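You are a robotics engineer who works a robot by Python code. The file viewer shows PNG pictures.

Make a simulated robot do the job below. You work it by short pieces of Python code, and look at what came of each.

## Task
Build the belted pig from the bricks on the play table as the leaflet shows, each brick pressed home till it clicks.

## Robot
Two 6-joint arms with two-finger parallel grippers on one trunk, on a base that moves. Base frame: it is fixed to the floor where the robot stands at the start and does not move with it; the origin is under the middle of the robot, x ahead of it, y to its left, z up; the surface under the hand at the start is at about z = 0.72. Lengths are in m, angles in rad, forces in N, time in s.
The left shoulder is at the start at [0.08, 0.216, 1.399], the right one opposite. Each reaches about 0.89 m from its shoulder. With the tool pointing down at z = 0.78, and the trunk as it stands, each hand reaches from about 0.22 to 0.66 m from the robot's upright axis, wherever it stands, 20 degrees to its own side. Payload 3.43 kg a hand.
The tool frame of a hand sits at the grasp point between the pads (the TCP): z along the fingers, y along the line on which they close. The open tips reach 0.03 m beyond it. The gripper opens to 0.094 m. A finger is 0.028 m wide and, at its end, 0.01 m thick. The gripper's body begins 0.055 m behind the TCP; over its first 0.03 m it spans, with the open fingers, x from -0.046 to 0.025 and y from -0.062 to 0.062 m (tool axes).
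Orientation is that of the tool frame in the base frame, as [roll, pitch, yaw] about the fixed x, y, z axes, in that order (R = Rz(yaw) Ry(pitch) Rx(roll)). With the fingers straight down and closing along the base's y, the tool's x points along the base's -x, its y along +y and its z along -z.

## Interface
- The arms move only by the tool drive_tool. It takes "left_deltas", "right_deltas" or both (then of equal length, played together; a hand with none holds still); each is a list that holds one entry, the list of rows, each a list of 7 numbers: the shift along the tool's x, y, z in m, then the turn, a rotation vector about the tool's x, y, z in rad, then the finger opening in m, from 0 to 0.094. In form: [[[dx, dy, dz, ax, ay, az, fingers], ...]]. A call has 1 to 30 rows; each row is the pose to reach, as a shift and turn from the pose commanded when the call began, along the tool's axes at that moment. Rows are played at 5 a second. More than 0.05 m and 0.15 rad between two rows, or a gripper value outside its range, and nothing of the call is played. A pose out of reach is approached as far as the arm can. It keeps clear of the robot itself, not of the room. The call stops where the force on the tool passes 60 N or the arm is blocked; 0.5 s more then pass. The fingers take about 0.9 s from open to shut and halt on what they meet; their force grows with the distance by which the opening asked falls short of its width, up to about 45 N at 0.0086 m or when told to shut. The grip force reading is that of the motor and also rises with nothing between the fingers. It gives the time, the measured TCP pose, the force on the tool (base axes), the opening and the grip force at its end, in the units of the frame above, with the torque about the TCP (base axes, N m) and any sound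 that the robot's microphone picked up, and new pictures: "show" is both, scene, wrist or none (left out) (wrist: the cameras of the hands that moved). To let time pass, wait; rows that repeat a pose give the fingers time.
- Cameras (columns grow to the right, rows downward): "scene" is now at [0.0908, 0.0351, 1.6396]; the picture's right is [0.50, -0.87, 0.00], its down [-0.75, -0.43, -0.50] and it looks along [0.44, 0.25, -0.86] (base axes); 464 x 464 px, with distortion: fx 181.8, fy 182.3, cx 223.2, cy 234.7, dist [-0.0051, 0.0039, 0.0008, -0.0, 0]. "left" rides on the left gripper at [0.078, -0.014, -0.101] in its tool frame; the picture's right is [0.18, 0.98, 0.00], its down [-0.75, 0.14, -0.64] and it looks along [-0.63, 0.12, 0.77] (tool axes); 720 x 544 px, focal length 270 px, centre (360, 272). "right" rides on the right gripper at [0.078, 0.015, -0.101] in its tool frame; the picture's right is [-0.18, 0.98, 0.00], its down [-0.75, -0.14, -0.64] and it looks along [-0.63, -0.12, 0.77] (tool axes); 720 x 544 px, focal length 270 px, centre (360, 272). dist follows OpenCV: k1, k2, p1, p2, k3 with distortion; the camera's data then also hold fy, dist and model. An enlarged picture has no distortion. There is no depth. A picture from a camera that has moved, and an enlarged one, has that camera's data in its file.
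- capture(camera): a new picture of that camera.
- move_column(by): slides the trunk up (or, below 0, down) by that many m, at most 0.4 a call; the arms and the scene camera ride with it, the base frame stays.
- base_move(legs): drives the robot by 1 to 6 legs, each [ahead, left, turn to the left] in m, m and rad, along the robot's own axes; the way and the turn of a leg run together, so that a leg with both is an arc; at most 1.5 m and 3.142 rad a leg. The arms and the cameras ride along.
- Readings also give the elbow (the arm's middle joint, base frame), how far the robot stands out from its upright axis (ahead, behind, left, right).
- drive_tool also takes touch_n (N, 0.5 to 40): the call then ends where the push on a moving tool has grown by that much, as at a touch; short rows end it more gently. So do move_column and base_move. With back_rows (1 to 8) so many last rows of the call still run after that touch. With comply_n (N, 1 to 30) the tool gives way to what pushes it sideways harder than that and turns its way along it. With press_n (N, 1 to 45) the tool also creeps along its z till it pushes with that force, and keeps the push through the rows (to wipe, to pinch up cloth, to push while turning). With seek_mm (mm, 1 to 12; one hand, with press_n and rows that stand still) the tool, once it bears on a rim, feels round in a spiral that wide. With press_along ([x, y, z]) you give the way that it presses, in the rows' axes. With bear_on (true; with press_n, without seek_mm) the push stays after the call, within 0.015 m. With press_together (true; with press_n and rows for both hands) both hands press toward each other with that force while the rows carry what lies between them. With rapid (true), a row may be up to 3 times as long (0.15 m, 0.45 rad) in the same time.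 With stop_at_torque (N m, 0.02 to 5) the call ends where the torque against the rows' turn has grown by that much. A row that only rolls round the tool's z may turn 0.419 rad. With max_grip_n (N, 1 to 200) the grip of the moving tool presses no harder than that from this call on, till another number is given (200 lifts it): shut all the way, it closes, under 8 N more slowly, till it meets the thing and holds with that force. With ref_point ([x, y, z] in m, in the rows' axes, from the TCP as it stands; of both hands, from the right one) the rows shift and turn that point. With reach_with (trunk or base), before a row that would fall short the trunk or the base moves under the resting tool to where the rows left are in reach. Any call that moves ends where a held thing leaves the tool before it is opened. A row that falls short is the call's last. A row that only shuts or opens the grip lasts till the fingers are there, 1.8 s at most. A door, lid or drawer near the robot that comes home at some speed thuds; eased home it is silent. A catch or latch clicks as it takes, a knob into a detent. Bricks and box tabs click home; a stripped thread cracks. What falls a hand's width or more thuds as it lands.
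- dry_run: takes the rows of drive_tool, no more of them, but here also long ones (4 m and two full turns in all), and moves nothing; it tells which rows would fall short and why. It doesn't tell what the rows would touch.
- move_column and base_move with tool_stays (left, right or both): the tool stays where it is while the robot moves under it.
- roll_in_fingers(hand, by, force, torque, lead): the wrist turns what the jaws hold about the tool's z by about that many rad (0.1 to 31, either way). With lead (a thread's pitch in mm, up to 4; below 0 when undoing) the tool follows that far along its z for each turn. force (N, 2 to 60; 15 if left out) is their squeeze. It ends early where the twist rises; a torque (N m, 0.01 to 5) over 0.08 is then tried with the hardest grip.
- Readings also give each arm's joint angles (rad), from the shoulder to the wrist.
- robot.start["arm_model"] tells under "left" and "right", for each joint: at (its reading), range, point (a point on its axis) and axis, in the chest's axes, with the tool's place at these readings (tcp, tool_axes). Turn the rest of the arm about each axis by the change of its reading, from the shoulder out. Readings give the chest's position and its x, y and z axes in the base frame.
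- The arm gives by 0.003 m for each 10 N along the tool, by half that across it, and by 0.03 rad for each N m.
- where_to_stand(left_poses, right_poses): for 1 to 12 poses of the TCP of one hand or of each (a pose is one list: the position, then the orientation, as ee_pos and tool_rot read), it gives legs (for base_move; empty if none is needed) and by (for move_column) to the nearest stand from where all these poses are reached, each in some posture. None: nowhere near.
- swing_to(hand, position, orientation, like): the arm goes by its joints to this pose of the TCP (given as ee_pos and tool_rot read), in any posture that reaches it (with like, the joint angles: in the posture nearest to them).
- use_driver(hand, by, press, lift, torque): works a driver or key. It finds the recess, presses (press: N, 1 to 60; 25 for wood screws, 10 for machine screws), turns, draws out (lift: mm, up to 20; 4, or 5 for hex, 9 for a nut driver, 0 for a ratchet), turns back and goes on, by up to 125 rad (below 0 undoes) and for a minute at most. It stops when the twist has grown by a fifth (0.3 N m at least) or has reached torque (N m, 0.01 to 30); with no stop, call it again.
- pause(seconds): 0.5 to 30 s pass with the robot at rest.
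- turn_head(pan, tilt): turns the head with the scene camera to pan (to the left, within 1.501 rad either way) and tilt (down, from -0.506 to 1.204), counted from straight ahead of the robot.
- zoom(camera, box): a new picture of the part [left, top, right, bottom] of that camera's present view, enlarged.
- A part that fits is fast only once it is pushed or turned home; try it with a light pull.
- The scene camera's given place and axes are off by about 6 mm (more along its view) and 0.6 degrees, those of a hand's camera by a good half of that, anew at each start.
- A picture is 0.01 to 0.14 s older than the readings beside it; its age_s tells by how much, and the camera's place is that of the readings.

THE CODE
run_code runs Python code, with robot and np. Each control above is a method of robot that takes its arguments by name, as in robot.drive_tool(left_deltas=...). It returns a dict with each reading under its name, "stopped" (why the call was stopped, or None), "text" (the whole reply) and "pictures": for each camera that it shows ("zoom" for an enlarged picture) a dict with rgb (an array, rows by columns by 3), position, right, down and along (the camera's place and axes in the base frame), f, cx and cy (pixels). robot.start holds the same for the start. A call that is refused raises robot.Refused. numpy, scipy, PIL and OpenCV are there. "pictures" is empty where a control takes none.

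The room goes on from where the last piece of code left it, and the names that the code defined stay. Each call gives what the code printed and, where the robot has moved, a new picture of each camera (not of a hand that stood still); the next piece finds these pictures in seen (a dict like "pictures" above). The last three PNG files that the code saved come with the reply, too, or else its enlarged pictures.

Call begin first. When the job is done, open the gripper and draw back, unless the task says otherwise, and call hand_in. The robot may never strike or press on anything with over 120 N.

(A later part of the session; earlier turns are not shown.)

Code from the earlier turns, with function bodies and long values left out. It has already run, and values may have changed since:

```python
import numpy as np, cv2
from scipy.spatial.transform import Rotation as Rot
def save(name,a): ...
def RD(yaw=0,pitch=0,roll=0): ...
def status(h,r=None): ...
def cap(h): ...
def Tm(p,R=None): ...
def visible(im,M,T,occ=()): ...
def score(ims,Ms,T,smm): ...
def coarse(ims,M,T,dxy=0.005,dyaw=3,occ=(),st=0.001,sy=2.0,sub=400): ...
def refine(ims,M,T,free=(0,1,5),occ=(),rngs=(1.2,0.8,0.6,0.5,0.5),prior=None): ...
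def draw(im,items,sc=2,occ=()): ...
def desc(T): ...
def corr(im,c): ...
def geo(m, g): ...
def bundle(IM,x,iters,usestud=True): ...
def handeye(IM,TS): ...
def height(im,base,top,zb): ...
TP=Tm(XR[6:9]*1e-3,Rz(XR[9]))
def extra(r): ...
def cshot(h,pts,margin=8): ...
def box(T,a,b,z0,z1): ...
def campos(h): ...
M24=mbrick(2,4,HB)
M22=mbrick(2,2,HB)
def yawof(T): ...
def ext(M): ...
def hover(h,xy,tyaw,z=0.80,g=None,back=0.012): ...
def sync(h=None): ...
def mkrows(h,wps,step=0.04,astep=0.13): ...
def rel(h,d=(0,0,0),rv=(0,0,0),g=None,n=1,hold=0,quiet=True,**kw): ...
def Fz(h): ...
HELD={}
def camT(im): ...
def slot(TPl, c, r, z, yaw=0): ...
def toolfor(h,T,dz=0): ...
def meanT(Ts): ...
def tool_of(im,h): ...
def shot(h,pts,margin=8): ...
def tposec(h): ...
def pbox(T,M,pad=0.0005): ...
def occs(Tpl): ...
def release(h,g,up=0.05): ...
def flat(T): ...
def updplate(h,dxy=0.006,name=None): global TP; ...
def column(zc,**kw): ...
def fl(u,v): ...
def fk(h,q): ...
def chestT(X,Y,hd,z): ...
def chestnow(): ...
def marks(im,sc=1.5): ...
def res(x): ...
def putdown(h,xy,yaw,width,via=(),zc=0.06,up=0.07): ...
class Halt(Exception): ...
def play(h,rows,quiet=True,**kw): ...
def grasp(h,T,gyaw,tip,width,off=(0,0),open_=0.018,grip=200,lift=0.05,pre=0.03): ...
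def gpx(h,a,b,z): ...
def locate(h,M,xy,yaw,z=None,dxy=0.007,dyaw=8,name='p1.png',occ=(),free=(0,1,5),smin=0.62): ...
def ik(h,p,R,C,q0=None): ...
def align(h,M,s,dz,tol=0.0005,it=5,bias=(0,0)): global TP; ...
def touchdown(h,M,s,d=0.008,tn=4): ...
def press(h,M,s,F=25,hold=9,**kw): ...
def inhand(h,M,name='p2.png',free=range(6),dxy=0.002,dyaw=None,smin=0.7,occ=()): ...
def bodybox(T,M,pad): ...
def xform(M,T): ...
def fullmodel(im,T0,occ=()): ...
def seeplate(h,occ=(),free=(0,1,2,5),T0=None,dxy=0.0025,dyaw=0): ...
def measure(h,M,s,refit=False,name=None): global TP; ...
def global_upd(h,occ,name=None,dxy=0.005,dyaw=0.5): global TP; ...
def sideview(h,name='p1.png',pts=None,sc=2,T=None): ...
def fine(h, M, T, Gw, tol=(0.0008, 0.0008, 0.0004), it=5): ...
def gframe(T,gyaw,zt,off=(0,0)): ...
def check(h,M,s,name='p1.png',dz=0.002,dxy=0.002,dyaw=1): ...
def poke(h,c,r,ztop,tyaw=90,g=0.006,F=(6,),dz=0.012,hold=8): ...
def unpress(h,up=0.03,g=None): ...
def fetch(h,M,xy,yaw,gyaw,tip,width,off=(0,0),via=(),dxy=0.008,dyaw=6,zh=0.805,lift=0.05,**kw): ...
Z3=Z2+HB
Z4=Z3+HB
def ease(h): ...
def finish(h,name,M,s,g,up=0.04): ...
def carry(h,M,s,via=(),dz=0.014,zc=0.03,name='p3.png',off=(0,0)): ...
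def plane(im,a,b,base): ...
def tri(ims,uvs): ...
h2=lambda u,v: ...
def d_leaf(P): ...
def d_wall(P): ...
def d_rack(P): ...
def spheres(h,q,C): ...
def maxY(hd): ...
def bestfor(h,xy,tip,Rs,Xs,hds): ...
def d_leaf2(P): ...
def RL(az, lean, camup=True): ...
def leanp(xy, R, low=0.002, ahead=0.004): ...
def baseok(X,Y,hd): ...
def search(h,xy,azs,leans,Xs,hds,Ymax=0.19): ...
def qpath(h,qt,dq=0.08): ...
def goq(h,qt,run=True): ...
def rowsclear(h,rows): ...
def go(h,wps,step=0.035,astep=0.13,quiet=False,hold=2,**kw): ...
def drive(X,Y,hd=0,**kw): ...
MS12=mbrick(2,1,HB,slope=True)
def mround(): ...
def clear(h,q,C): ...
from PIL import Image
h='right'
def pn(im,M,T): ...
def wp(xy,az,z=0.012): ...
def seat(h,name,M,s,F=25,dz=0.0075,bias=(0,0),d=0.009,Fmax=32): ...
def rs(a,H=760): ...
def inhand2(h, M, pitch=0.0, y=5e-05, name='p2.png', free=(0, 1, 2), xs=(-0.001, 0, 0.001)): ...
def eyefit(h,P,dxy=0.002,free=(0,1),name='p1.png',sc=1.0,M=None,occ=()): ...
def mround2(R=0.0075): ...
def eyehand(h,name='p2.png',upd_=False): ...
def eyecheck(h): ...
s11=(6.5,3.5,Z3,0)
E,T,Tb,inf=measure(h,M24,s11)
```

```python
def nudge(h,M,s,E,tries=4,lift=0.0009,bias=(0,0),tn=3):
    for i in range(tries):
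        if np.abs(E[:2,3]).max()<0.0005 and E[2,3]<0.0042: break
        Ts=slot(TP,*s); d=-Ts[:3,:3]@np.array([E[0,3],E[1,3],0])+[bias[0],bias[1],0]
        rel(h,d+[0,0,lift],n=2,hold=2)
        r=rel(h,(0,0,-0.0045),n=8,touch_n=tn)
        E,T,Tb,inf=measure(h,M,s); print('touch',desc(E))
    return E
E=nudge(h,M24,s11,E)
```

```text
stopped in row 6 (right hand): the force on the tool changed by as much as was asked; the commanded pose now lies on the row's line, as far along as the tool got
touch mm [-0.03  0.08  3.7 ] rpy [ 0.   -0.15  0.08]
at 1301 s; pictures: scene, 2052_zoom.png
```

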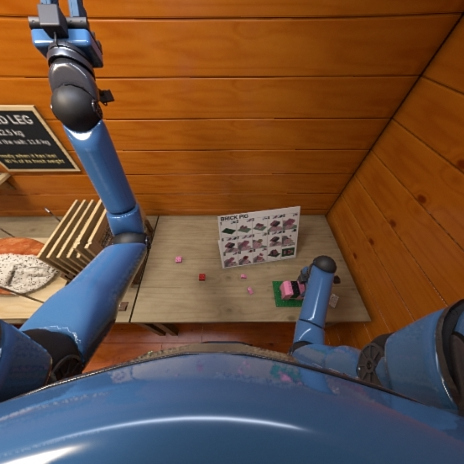

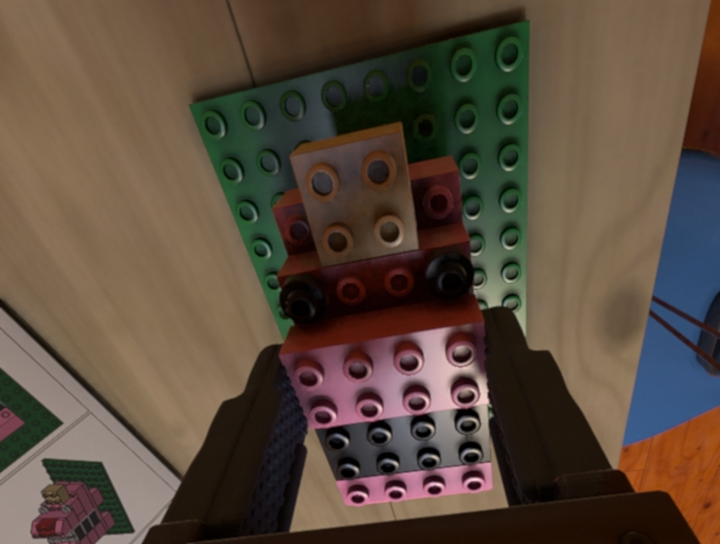

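```python
E,ck=press(h,M24,s11,28,hold=11)
if not ck and E[2,3]<0.002: E,ck=press(h,M24,s11,34,hold=10)
assert ck
finish(h,'11',M24,s11,0.08)
rel(h,(0.025,0,0),n=2,hold=2)
eyecheck(h)
sideview(h,'p1.png',pts=box(slot(TP,7.5,3.5,Z3),.03,.036,0,0.022),sc=1.6)
```

```text
right p=[0.5667 0.4447 0.827 ] yaw/pitch/roll=90.27,0.11,-0.21 F=[-0.7557 -3.6096 27.9   ] gap=0.0624 grip=45.1 q=[0.443, 0.01, 0.0, 1.679, 0.003, -1.691, -2.012] heard: click
in hand mm [567.95 444.35 793.03] rpy [-0.11 -0.4   0.29] | in tool [ 0.88  0.15 34.51] yaw -0.06 score 0.93/0.93 n 359 rms 0.094
pressed mm [0.09 0.11 0.14] rpy [-0.11 -0.4   0.05]
right p=[0.5668 0.4448 0.8271] yaw/pitch/roll=90.16,0.11,-0.21 F=[-0.6281  0.6523  3.2   ] gap=0.0624 grip=45.4 q=[0.443, 0.005, 0.0, 1.691, 0.003, -1.695, -2.012] 
right p=[0.5674 0.4439 0.8266] yaw/pitch/roll=90.22,0.57,-0.15 F=[0.0548 0.4207 0.5   ] gap=0.0804 grip=0.1 q=[0.449, 0.005, 0.0, 1.691, 0.01, -1.698, -2.018] 
right p=[0.5646 0.4436 0.8679] yaw/pitch/roll=90.22,0.57,-0.21 F=[ 0.5731  0.5671 -0.3   ] gap=0.0804 grip=0.0 q=[0.445, 0.012, 0.0, 1.813, 0.01, -1.826, -2.012] 
plate mm [551.09 444.2  721.71] rpy [0.   0.   0.26] 2087 0.263 0.89
CHECK mm [-0.03  0.2  -0.07] rpy [ 0.06 -0.11 -0.05] score 0.94 n 376 | plate mm [551.13 444.19 721.77] rpy [0.   0.   0.27]
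eye mm [589.62 468.26 792.86] rpy [0. 0. 0.] in tool [  0.28 -23.01  75.4 ] score 0.71 n 75 rms 0.076
    (8, 5) mm [0.03 0.11 0.  ] rpy [ 0.    0.   -0.18]
eye mm [589.69 420.09 792.86] rpy [0. 0. 0.] in tool [ 0.23 25.16 75.22] score 0.69 n 76 rms 0.104
    (8, 2) mm [-0.04 -0.06  0.  ] rpy [ 0.    0.   -0.18]
at 1309 s; pictures: scene, right, p3.png, p1.png
```

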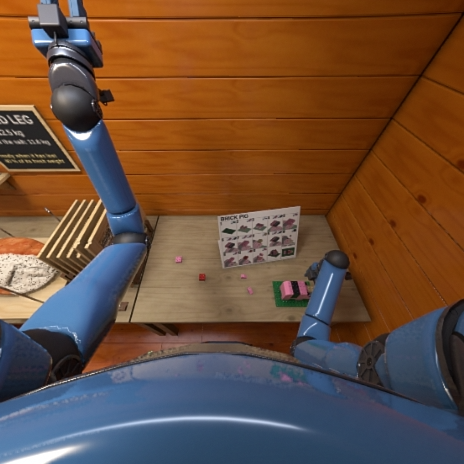

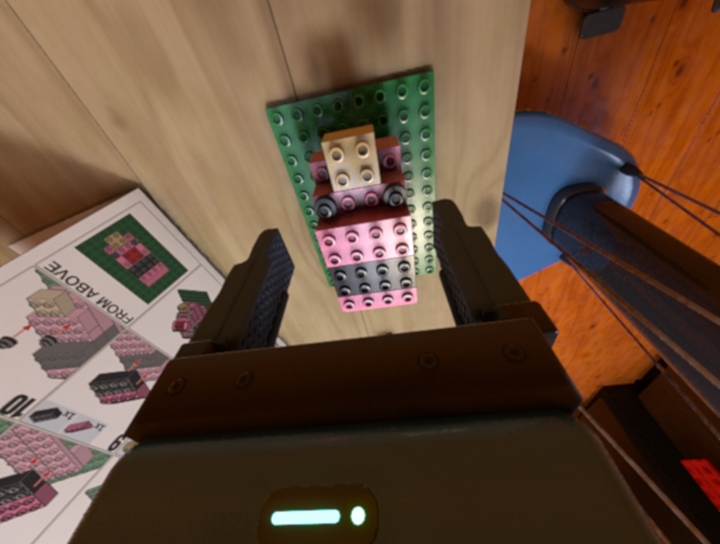

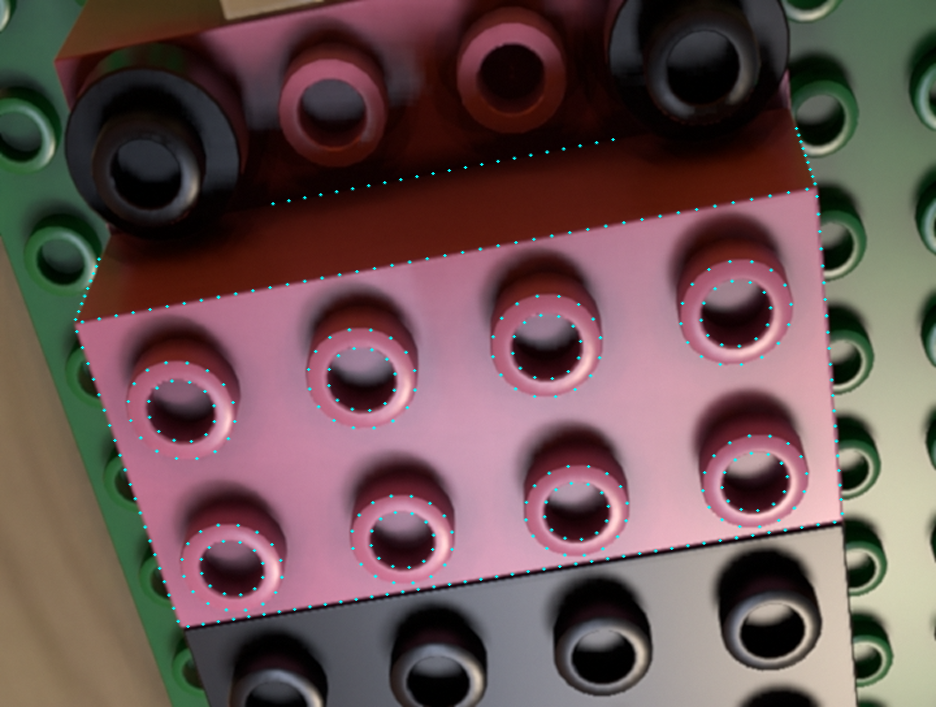

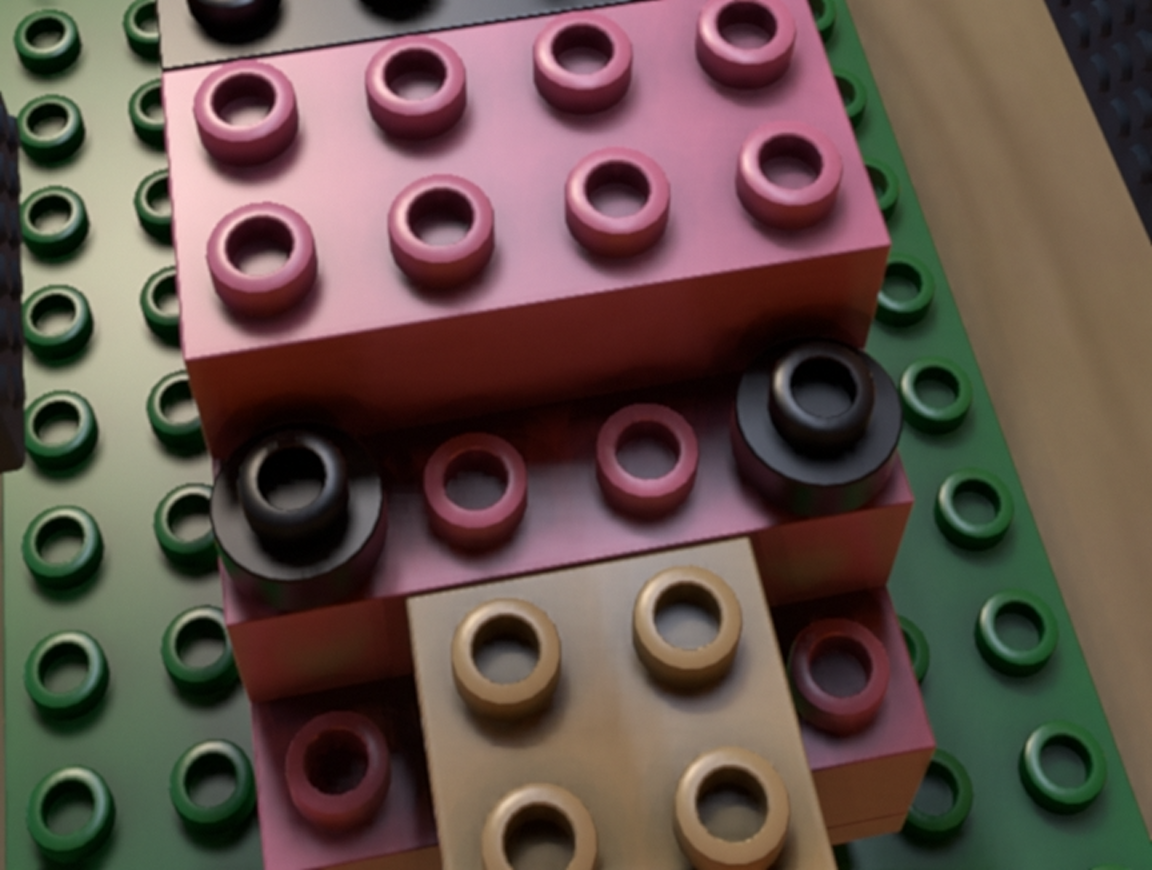

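```python
go(h,[((0.57,0.445,0.885),RD(90)),((0.42,0.46,0.888),RD(60)),((0.26,0.48,0.84),RD(15)),((0.15,0.50,0.82),RD(0))],quiet=True)
column(1.36,tool_stays='right')
T=fetch(h,M22,(0.086,0.524),-90,90,0.007,0.032,off=(-0.0005,0),lift=0.06)
inhand2(h,M22,name=None)
go(h,[((0.18,0.49,0.84),RD(5))])
column(1.42,tool_stays='right')
s12=(6.5,3.5,Z4,0)
carry(h,M22,s12,via=[((0.30,0.47,0.875),RD(30)),((0.42,0.46,0.895),RD(70)),((0.52,0.445,0.895),RD(88))],dz=0.012)
inhand2(h,M22)
```

```text
chest 1.3631 
located mm [ 85.81 523.86 720.95] rpy [  0.     0.   -89.43] score 0.82/0.92 n 220 rms 0.084
right p=[0.0867 0.5262 0.7591] yaw/pitch/roll=0.66,0.34,0.15 F=[ 0.5548  0.4269 -0.7   ] gap=0.0304 grip=44.7 q=[-0.675, 0.538, 0.0, 0.826, -0.002, -1.356, 0.67] 
right p=[0.0883 0.5246 0.8187] yaw/pitch/roll=0.66,0.34,0.15 F=[-0.4755 -0.3659  0.1   ] gap=0.0304 grip=45.8 q=[-0.675, 0.482, 0.0, 1.103, -0.002, -1.58, 0.668] 
in hand mm [ 88.24 524.6  779.22] rpy [ -0.    -0.17 -89.41] | in tool [ 0.5  -0.09 38.72] yaw 0.13 score 0.90/0.91 n 193 rms 0.123
  in tool [ 0.4  -0.06 38.69] score 0.916 rms 0.127 n 191
  in tool [ 0.4  -0.06 38.69] score 0.916 rms 0.127 n 191
  in tool [ 0.4  -0.06 38.69] score 0.916 rms 0.127 n 191
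right p=[0.1815 0.4907 0.8391] yaw/pitch/roll=5.08,-0.29,-0.09 F=[ 0.4696 -0.7743  0.1   ] gap=0.0304 grip=45.3 q=[-0.559, 0.234, 0.0, 1.543, 0.0, -1.782, 0.475] 
chest 1.4205 
plate mm [550.26 445.08 721.25] rpy [0.   0.   0.22] 1590 0.212 0.88
right p=[0.5667 0.4419 0.8633] yaw/pitch/roll=90.39,0.06,-0.09 F=[ 0.8414 -0.1097  0.2   ] gap=0.0304 grip=45.2 q=[0.443, 0.002, 0.0, 1.717, 0.002, -1.719, -2.016] 
  in tool [ 0.83  0.08 37.97] score 0.946 rms 0.124 n 188
  in tool [ 0.83  0.08 37.97] score 0.946 rms 0.124 n 188
  in tool [ 0.83  0.08 37.97] score 0.946 rms 0.124 n 188
at 1331 s; pictures: scene, right, left, p1.png, p3.png, p2.png
```

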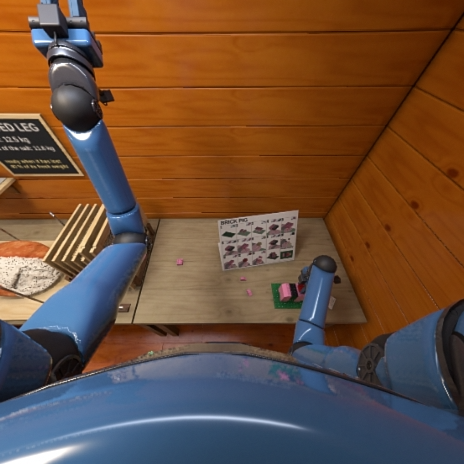

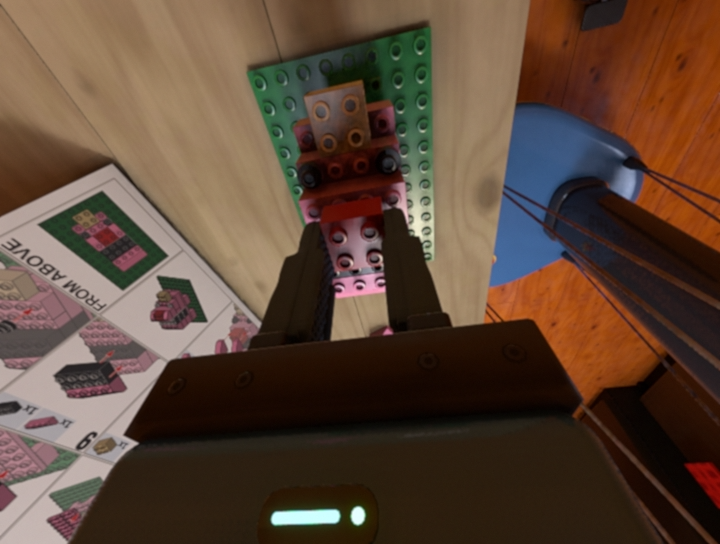

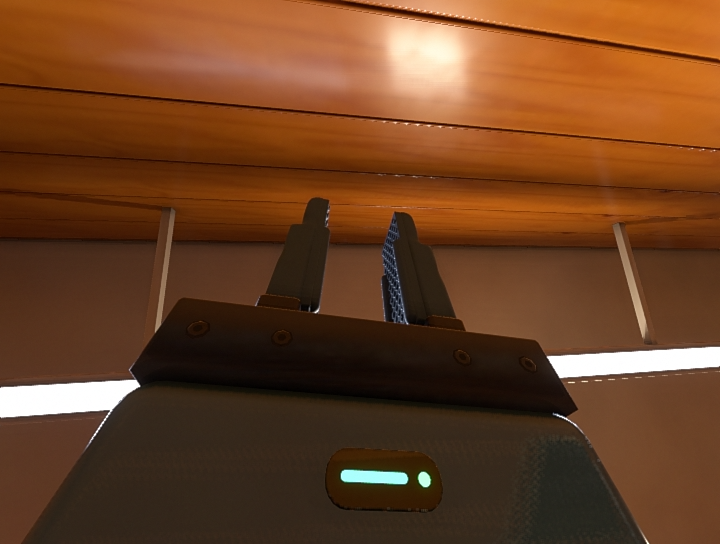

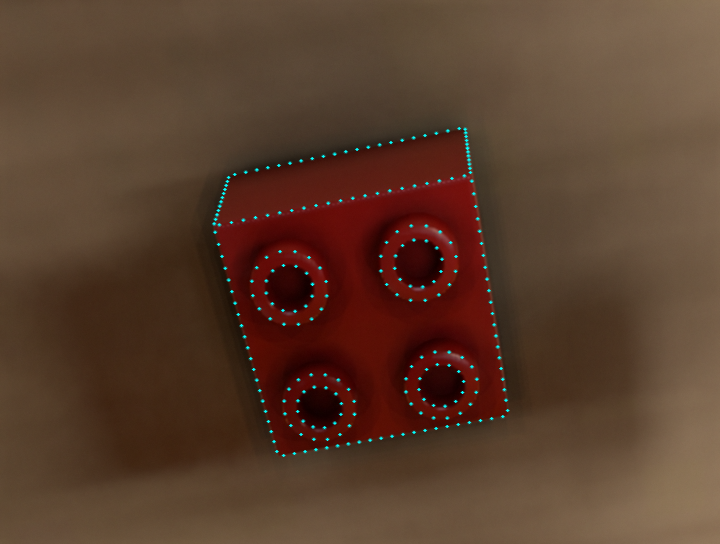

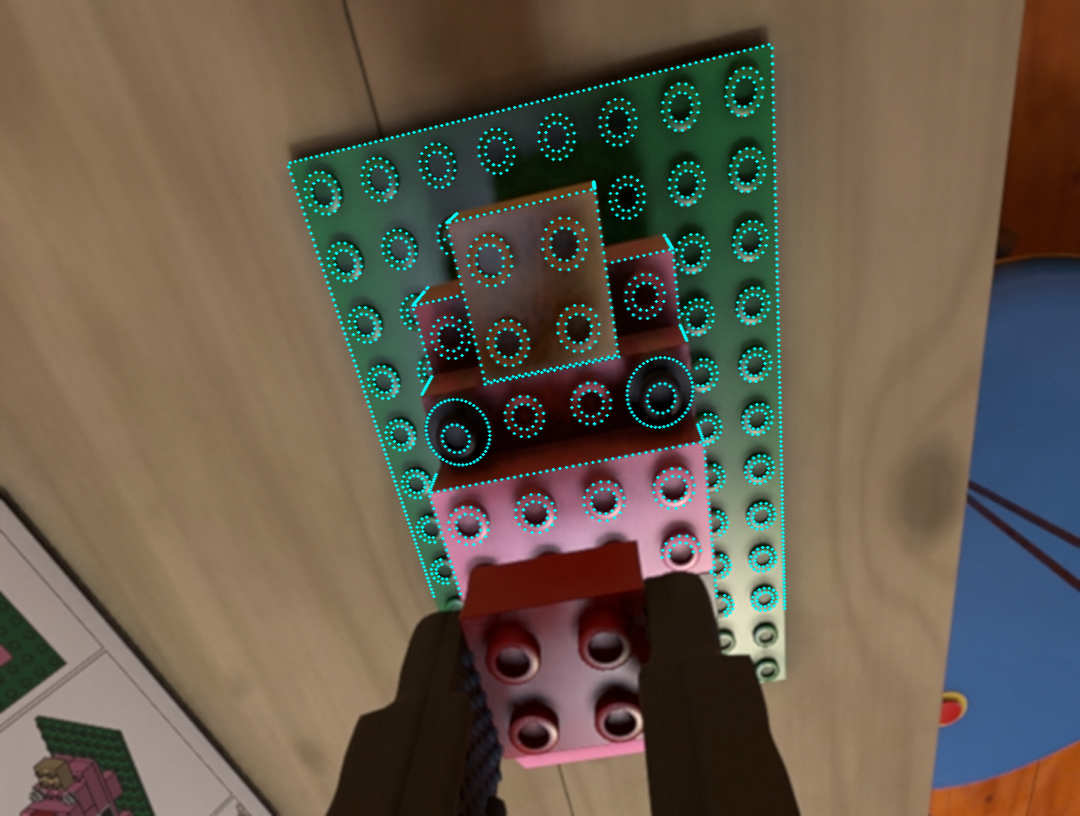

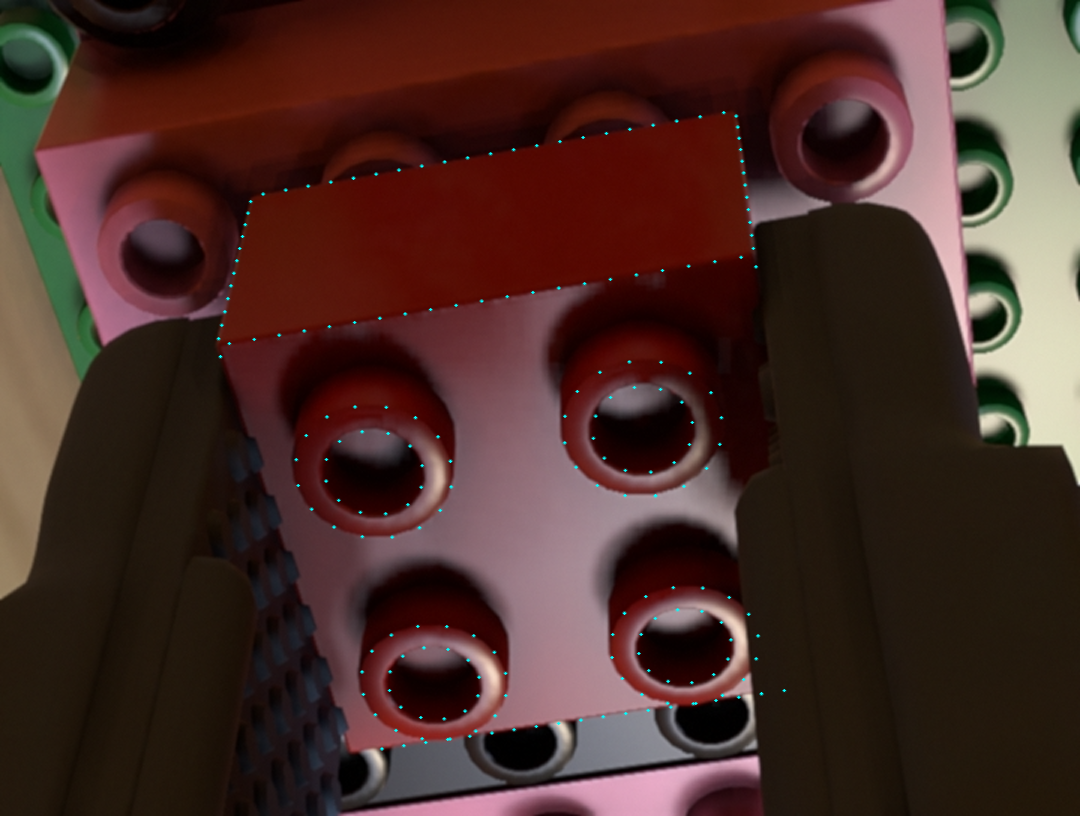

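```python
HELD[h][:3,3]=[0.00065,0.00004,0.0383]
align(h,M22,s12,0.0068,tol=0.00045)
E=touchdown(h,M22,s12,d=0.007,tn=3)
E=nudge(h,M22,s12,E)
assert np.abs(E[:2,3]).max()<0.0005 and E[2,3]<0.0044
E,ck=press(h,M22,s12,20,hold=12)
if not ck and E[2,3]<0.002: E,ck=press(h,M22,s12,27,hold=10)
assert ck
finish(h,'12',M22,s12,0.048)
```

```text
off mm [-0.   -1.08 13.05] rpy [-0.06  0.08  0.08] n 1491 0.239 plate [551.  444.  722.7] 0.26
  off mm [-0.    0.57  7.44] rpy [0.04 0.04 0.07] n 1516 0.239 plate [551.8 443.8 722.7] 0.33
  off mm [-0.87  0.1   5.93] rpy [-0.02  0.11  0.07] n 1488 0.240 plate [551.4 443.3 721.5] 0.3
  off mm [-0.07  0.26  6.42] rpy [ 0.05 -0.    0.05] n 1492 0.233 plate [551.4 443.3 722. ] 0.3
right p=[0.5662 0.4442 0.8527] yaw/pitch/roll=90.16,0.11,0.09 F=[ 0.7804 -0.0304  1.2   ] gap=0.0304 grip=45.4 q=[0.442, 0.003, 0.0, 1.682, 0.002, -1.688, -2.012] stopped in row 9 (right hand): the force on the tool changed by as much as was asked; the commanded pose now lies on the row's line, as far along as the tool got
touch mm [-0.26  0.19  2.61] rpy [ 0.02 -0.05  0.07]
right p=[0.5665 0.4437 0.8487] yaw/pitch/roll=90.33,0.00,-0.03 F=[-0.1766 -1.9023 20.6   ] gap=0.0304 grip=44.8 q=[0.443, 0.009, 0.0, 1.663, 0.0, -1.672, -2.014] heard: click
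in hand mm [567.68 443.27 812.51] rpy [ 0.09 -0.56  0.17] | in tool [ 1.17  0.16 37.68] yaw 0.05 score 0.95/0.96 n 185 rms 0.131
pressed mm [0.34 0.02 0.14] rpy [ 0.09 -0.56  0.04]
right p=[0.5665 0.4437 0.8487] yaw/pitch/roll=90.33,0.06,0.03 F=[-0.8047 -1.25    0.8   ] gap=0.0304 grip=45.4 q=[0.442, 0.003, 0.0, 1.674, 0.0, -1.676, -2.012] 
right p=[0.5665 0.4439 0.8486] yaw/pitch/roll=90.33,0.06,0.03 F=[-0.2499 -0.8231  1.2   ] gap=0.0483 grip=0.1 q=[0.442, 0.003, 0.0, 1.672, 0.0, -1.676, -2.012] 
right p=[0.5637 0.4434 0.8866] yaw/pitch/roll=90.33,0.00,-0.03 F=[-0.2987 -0.1037 -0.3   ] gap=0.0483 grip=0.1 q=[0.438, 0.007, 0.0, 1.787, 0.0, -1.792, -2.009] 
plate mm [551.48 444.8  721.96] rpy [0.   0.   0.28] 2055 0.26 0.88
CHECK mm [-0.05 -0.01 -0.45] rpy [ 0.09 -0.46  0.19] score 0.97 n 237 | plate mm [551.51 444.79 722.02] rpy [0.  0.  0.3]
at 1344 s; pictures: scene, right, p3.png
```

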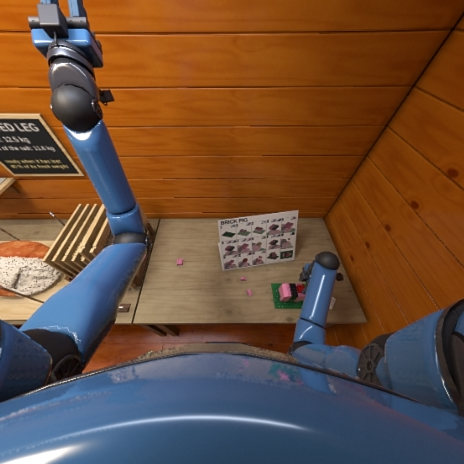

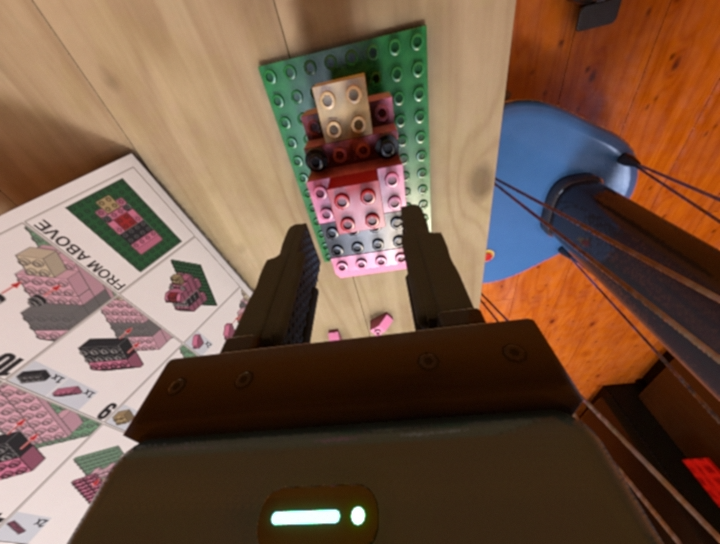

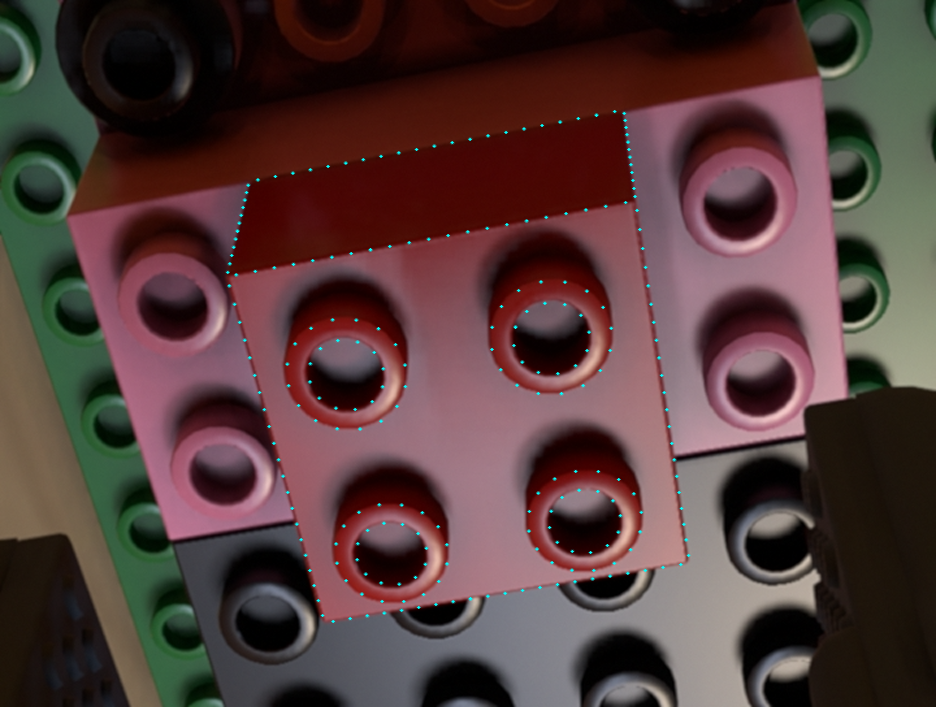

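```python
go(h,[((0.56,0.445,0.895),RD(80),0.06),((0.42,0.46,0.895),RD(20)),((0.34,0.46,0.85),RD(-30))],quiet=True)
go(h,[((0.335,0.457,0.80),RD(-70),0.06)])
pic=cap(h); Image.fromarray(pic['rgb']).save('a.png')
T1,im=locate(h,MS12,(0.33,0.455),-70,dxy=0.01,dyaw=14)
```

```text
right p=[0.335  0.458  0.8014] yaw/pitch/roll=-69.99,-0.06,-0.15 F=[ 0.4146  0.4451 -0.2   ] gap=0.0605 grip=0.0 q=[-0.227, -0.012, 0.0, 1.539, 0.0, -1.527, 1.452] 
located mm [333.83 454.54 722.48] rpy [  0.    0.  -59.8] score 0.84/0.87 n 161 rms 0.087
at 1350 s; pictures: scene, right, a.png, p1.png
```

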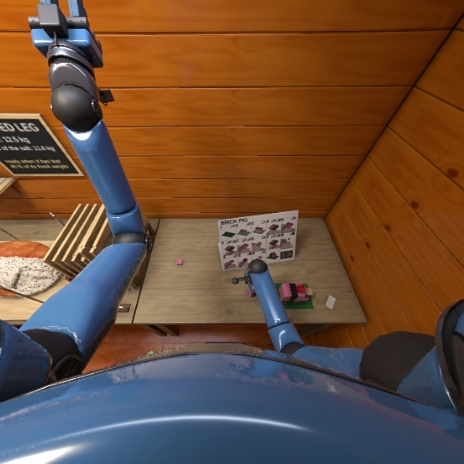

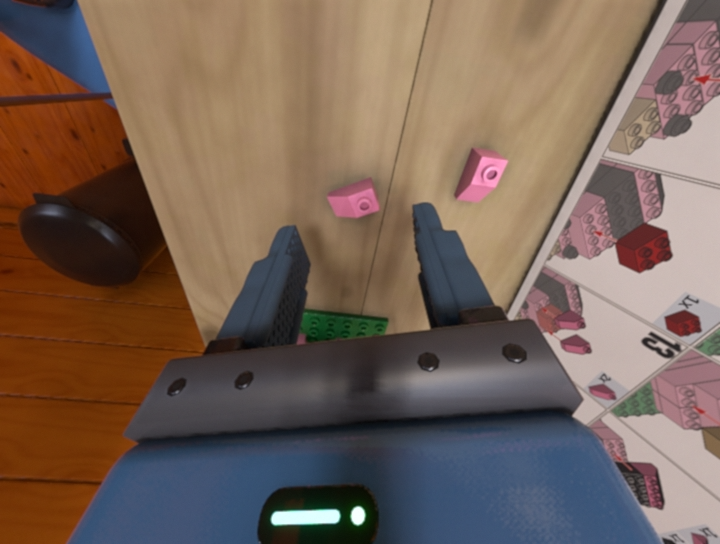

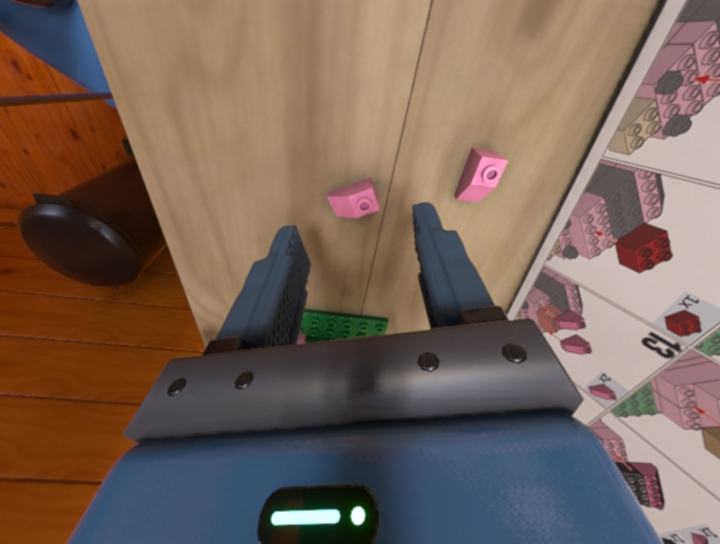

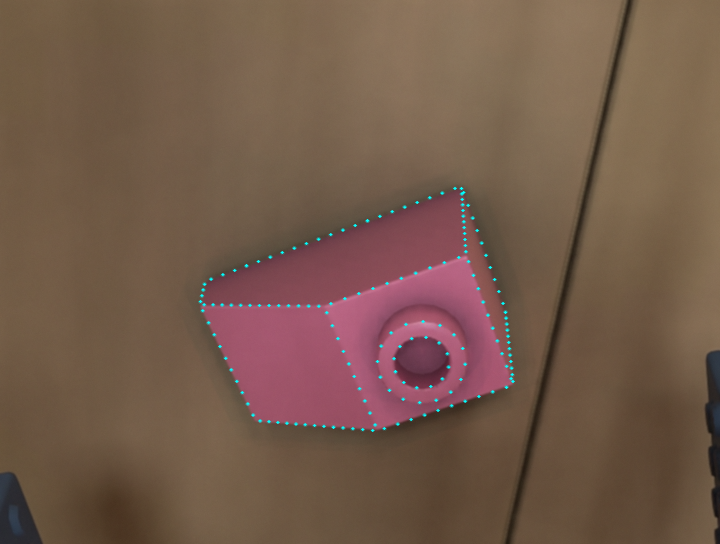

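```python
pp,RR,Gw=gframe(T1,0,0.0327,off=(0,-0.0062))
go(h,[(pp+[0,0,0.028],RR,0.046)],quiet=True)
r=go(h,[(pp+[0,0,0.0005],RR,0.046)],step=0.004,touch_n=4)
G=fine(h,MS12,T1,Gw)
print(status(h))
r=rel(h,g=0.0,hold=6,max_grip_n=28,quiet=False)
HELD[h][1,3]=0
T,im=inhand(h,MS12,dxy=0.001,dyaw=1)
```

```text
right p=[0.329  0.4531 0.7564] yaw/pitch/roll=-59.68,0.11,0.09 F=[-0.6341 -0.4878  0.3   ] gap=0.0462 grip=0.1 q=[-0.248, 0.005, 0.0, 1.372, -0.002, -1.375, 1.295] 
located mm [332.82 454.44 723.06] rpy [  0.     0.   -59.75] score 0.80/0.81 n 140 rms 0.106
   part in tool [-3.92 -0.34 32.53] to go [-1.8  -1.33  0.18]
located mm [332.92 454.36 722.54] rpy [  0.     0.   -59.89] score 0.81/0.82 n 139 rms 0.095
   part in tool [-5.33 -0.1  33.29] to go [-0.76 -0.44 -0.59]
located mm [332.92 454.31 723.33] rpy [  0.     0.   -59.66] score 0.85/0.84 n 140 rms 0.104
   part in tool [-6.49 -0.07 32.57] to go [0.29 0.07 0.13]
right p=[0.3265 0.4508 0.7552] yaw/pitch/roll=-59.68,0.11,0.09 F=[-0.067  -1.0609  1.5   ] gap=0.0462 grip=0.1 q=[-0.255, 0.002, 0.0, 1.375, -0.002, -1.375, 1.302]
right p=[0.3272 0.452  0.7558] yaw/pitch/roll=-59.74,0.23,-0.03 F=[ 0.3414 -0.1158  1.    ] gap=0.0302 grip=26.2 q=[-0.255, 0.005, 0.0, 1.375, -0.002, -1.381, 1.302] 
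in hand mm [333.78 454.45 720.02] rpy [ -0.66  -0.44 -60.2 ] | in tool [-8.   -0.53 35.37] yaw -89.49 score 0.76/0.81 n 96 rms 0.092
at 1357 s; pictures: scene, right, p2.png
```

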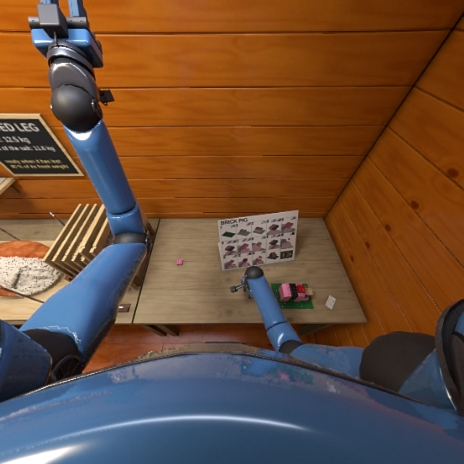

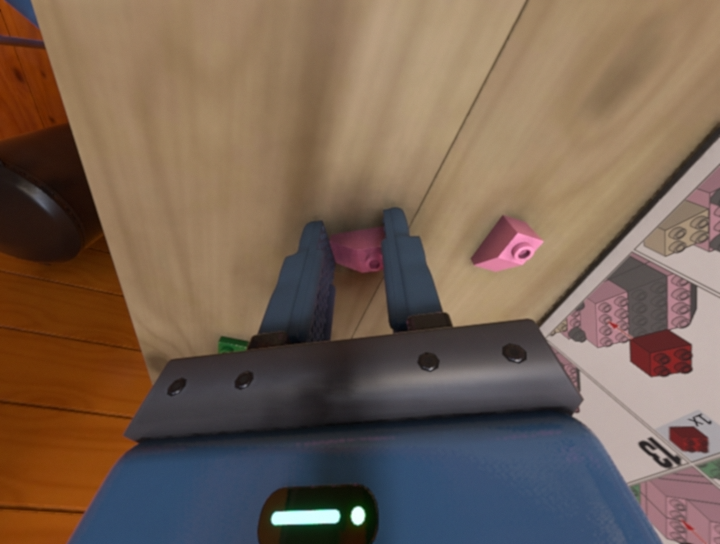

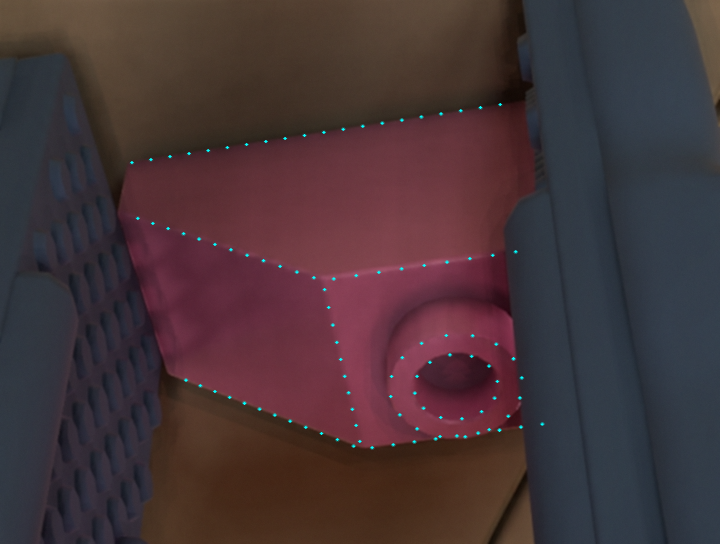

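```python
def handfix(h,M,name='p2.png',free=(0,1),upd_=True):
    G=HELD[h]; T=Tm(*tposec(h))@G; a,b,c=ext(M); im=cshot(h,box(T,a,b,0,c),margin=8); Tt_=Tm(*im['tool']); T=Tt_@G
    T,s=coarse([im],M,T,dxy=0.001,dyaw=0,st=0.0005,sub=150)
    T,inf=refine([im],M,T,free=free,rngs=(.8,.6,.5,.4,.4)); s=score([im],[M[visible(im,M,T)]],T,0.4)
    g=np.linalg.inv(Tt_)@T; print('  in tool',np.round(g[:3,3]*1e3,2),'rot',np.round(np.degrees(Rot.from_matrix(g[:3,:3]@np.round(g[:3,:3]).T).as_rotvec()),2),'score %.3f rms %.3f n %d'%(s,inf['rms'],inf['n']))
    if name: save(name,draw(im,[(M,T)],sc=1.3))
    if upd_: HELD[h]=g
    return g
G=HELD[h].copy(); G[:3,:3]=np.round(G[:3,:3]); G[:3,3]=[-0.0066,0,0.0332]; HELD[h]=G
handfix(h,MS12,name=None)
rel(h,(0,0,0.012),n=4,hold=3,quiet=False)
handfix(h,MS12); handfix(h,MS12,name=None,free=(0,1,2),upd_=False); handfix(h,MS12,name=None,free=(0,1,3,4,5),upd_=False)
```

```text
in tool [-6.6  -0.09 33.2 ] rot [-0.  0.  0.] score 0.781 rms 0.114 n 92
right p=[0.3265 0.4512 0.7656] yaw/pitch/roll=-59.74,0.23,0.09 F=[0.817  0.2501 0.1   ] gap=0.0302 grip=25.7 q=[-0.257, -0.007, 0.0, 1.424, -0.002, -1.417, 1.304] 
  in tool [-6.53 -0.16 33.2 ] rot [-0.  0.  0.] score 0.812 rms 0.160 n 94
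  in tool [-7.82 -0.37 34.99] rot [-0.  0.  0.] score 0.813 rms 0.136 n 97
  in tool [-6.51  0.39 33.2 ] rot [-1.51  0.34 -0.63] score 0.832 rms 0.110 n 96
at 1359 s; pictures: scene, right, p2.png
```

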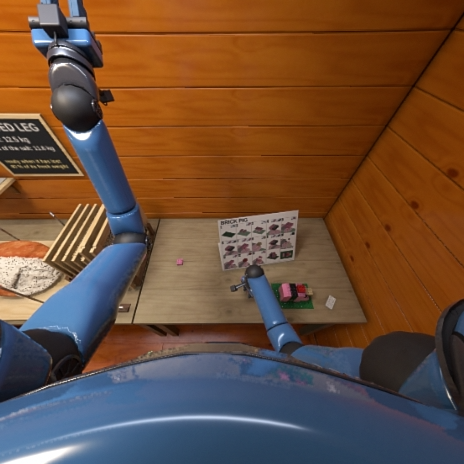

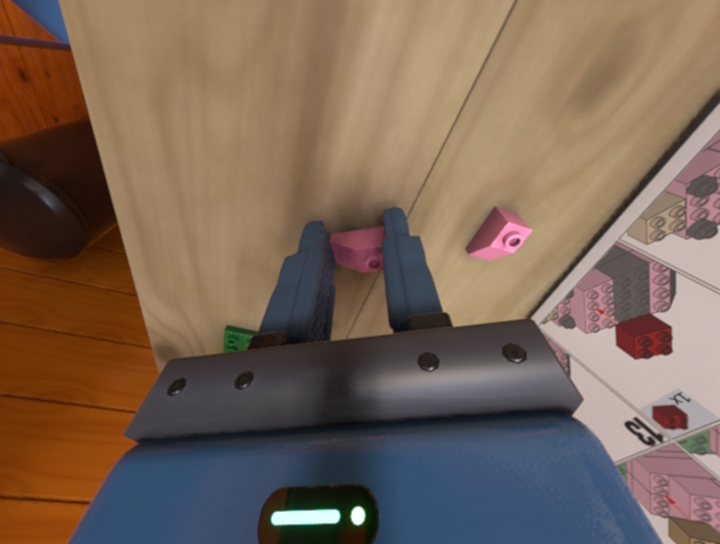

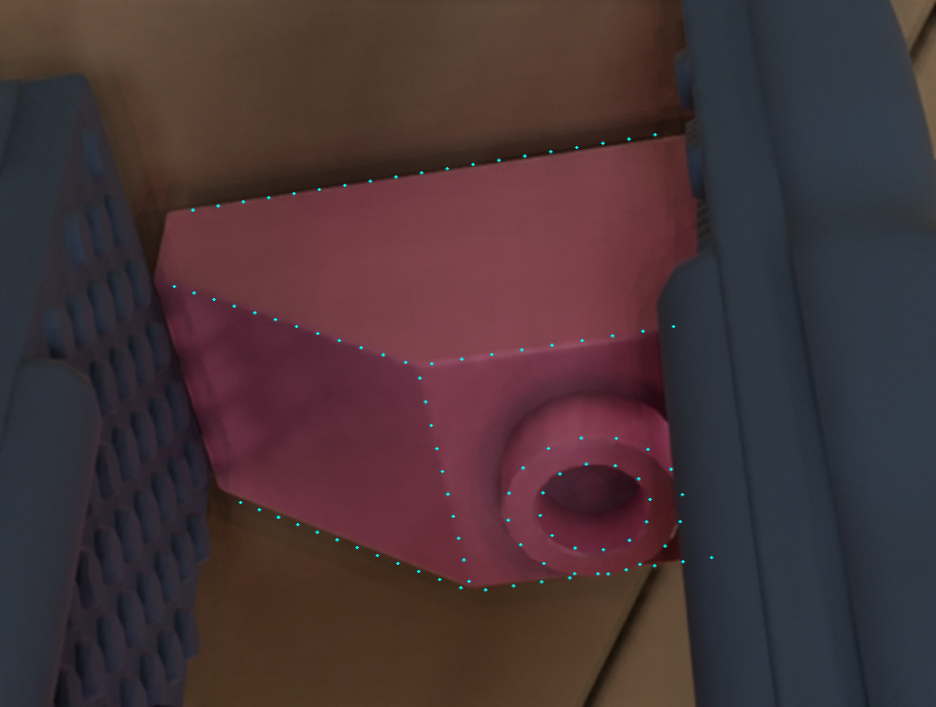

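```python
s13a=(6.5,2,Z4,0)
carry(h,MS12,s13a,via=[((0.335,0.45,0.85),RD(-50)),((0.42,0.43,0.895),RD(-10)),((0.52,0.41,0.895),RD(0))],dz=0.016,off=(0,-0.003))
handfix(h,MS12,name=None,upd_=False); handfix(h,MS12,name=None,free=range(6),upd_=False); handfix(h,MS12,free=(0,1,3,4,5),upd_=False)
```

```text
plate mm [550.64 443.96 721.56] rpy [0.   0.   0.13] 1545 0.191 0.87
right p=[0.5668 0.4099 0.861 ] yaw/pitch/roll=-0.14,0.17,0.09 F=[0.256  0.3232 0.3   ] gap=0.0302 grip=26.2 q=[0.487, -0.08, 0.0, 1.799, 0.002, -1.717, -0.48] 
  in tool [-6.59 -0.13 33.2 ] rot [-0.  0.  0.] score 0.913 rms 0.160 n 88
  in tool [-7.48 -0.3  34.61] rot [-0.39  0.58  0.6 ] score 0.933 rms 0.091 n 97
  in tool [-6.58  0.26 33.2 ] rot [-1.37  0.32 -0.32] score 0.928 rms 0.113 n 98
at 1364 s; pictures: scene, right, p3.png, p2.png
```

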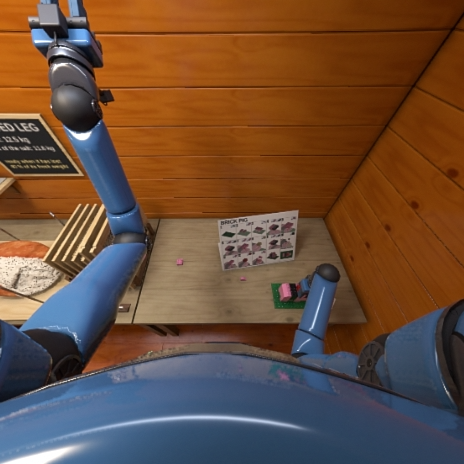

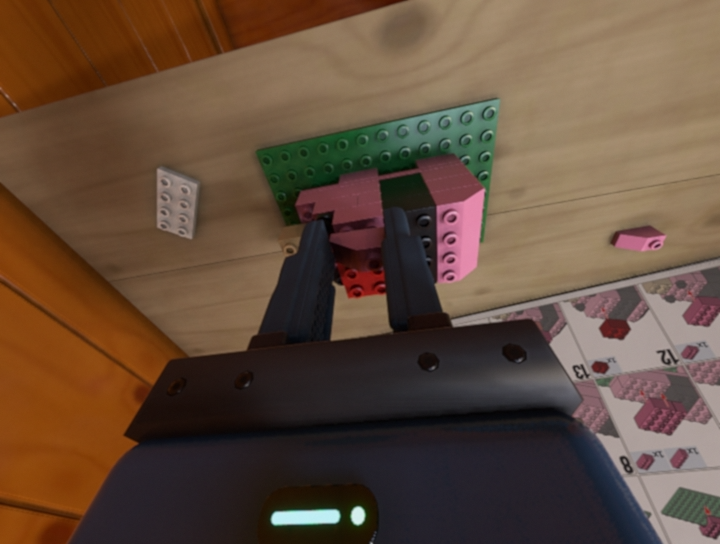

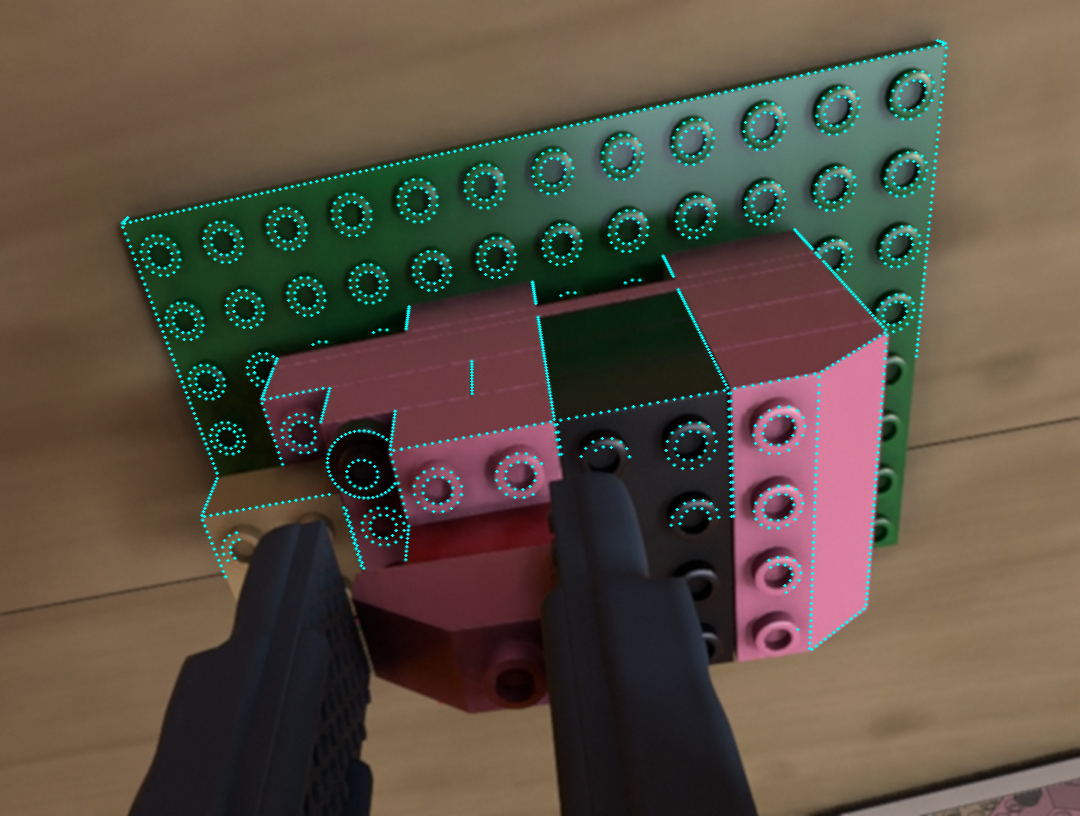

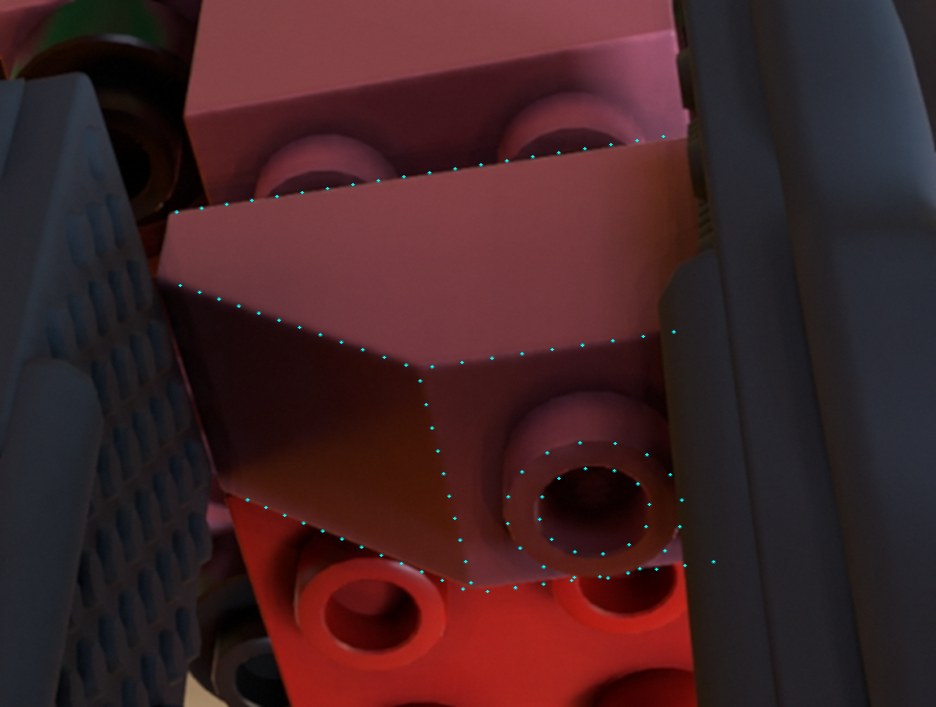

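```python
HELD[h][:3,3]=[-0.0071,-0.0002,0.034]; handfix(h,MS12,name=None)
align(h,MS12,s13a,0.0075,bias=(0,0.0004),it=3)
rel(h,(0,0.0008,0),n=2,hold=3)
E,T,Tb,inf=measure(h,MS12,s13a); print('against red',desc(E))
handfix(h,MS12,name=None,upd_=False)
```

```text
in tool [-7.13 -0.27 34.  ] rot [-0.  0.  0.] score 0.920 rms 0.140 n 92
  off mm [-0.17 -1.65 15.55] rpy [ 0.04  0.02 -0.27] n 1347 0.184 plate [552.3 442.9 721.2] 0.12
  off mm [-1.04 -1.21  7.32] rpy [0.07 0.07 0.23] n 1344 0.183 plate [550.9 442.7 722.6] 0.13
  off mm [0.47 0.02 6.81] rpy [ 0.12 -0.01  0.19] n 1362 0.190 plate [551.1 443.9 722.2] 0.22
against red mm [0.51 0.67 7.56] rpy [0.14 0.07 0.14]
  in tool [-7.13 -0.23 34.  ] rot [-0. -0.  0.] score 0.910 rms 0.149 n 91
at 1368 s; pictures: scene, right, 2210_zoom.png, 2214_zoom.png, 2217_zoom.png
```

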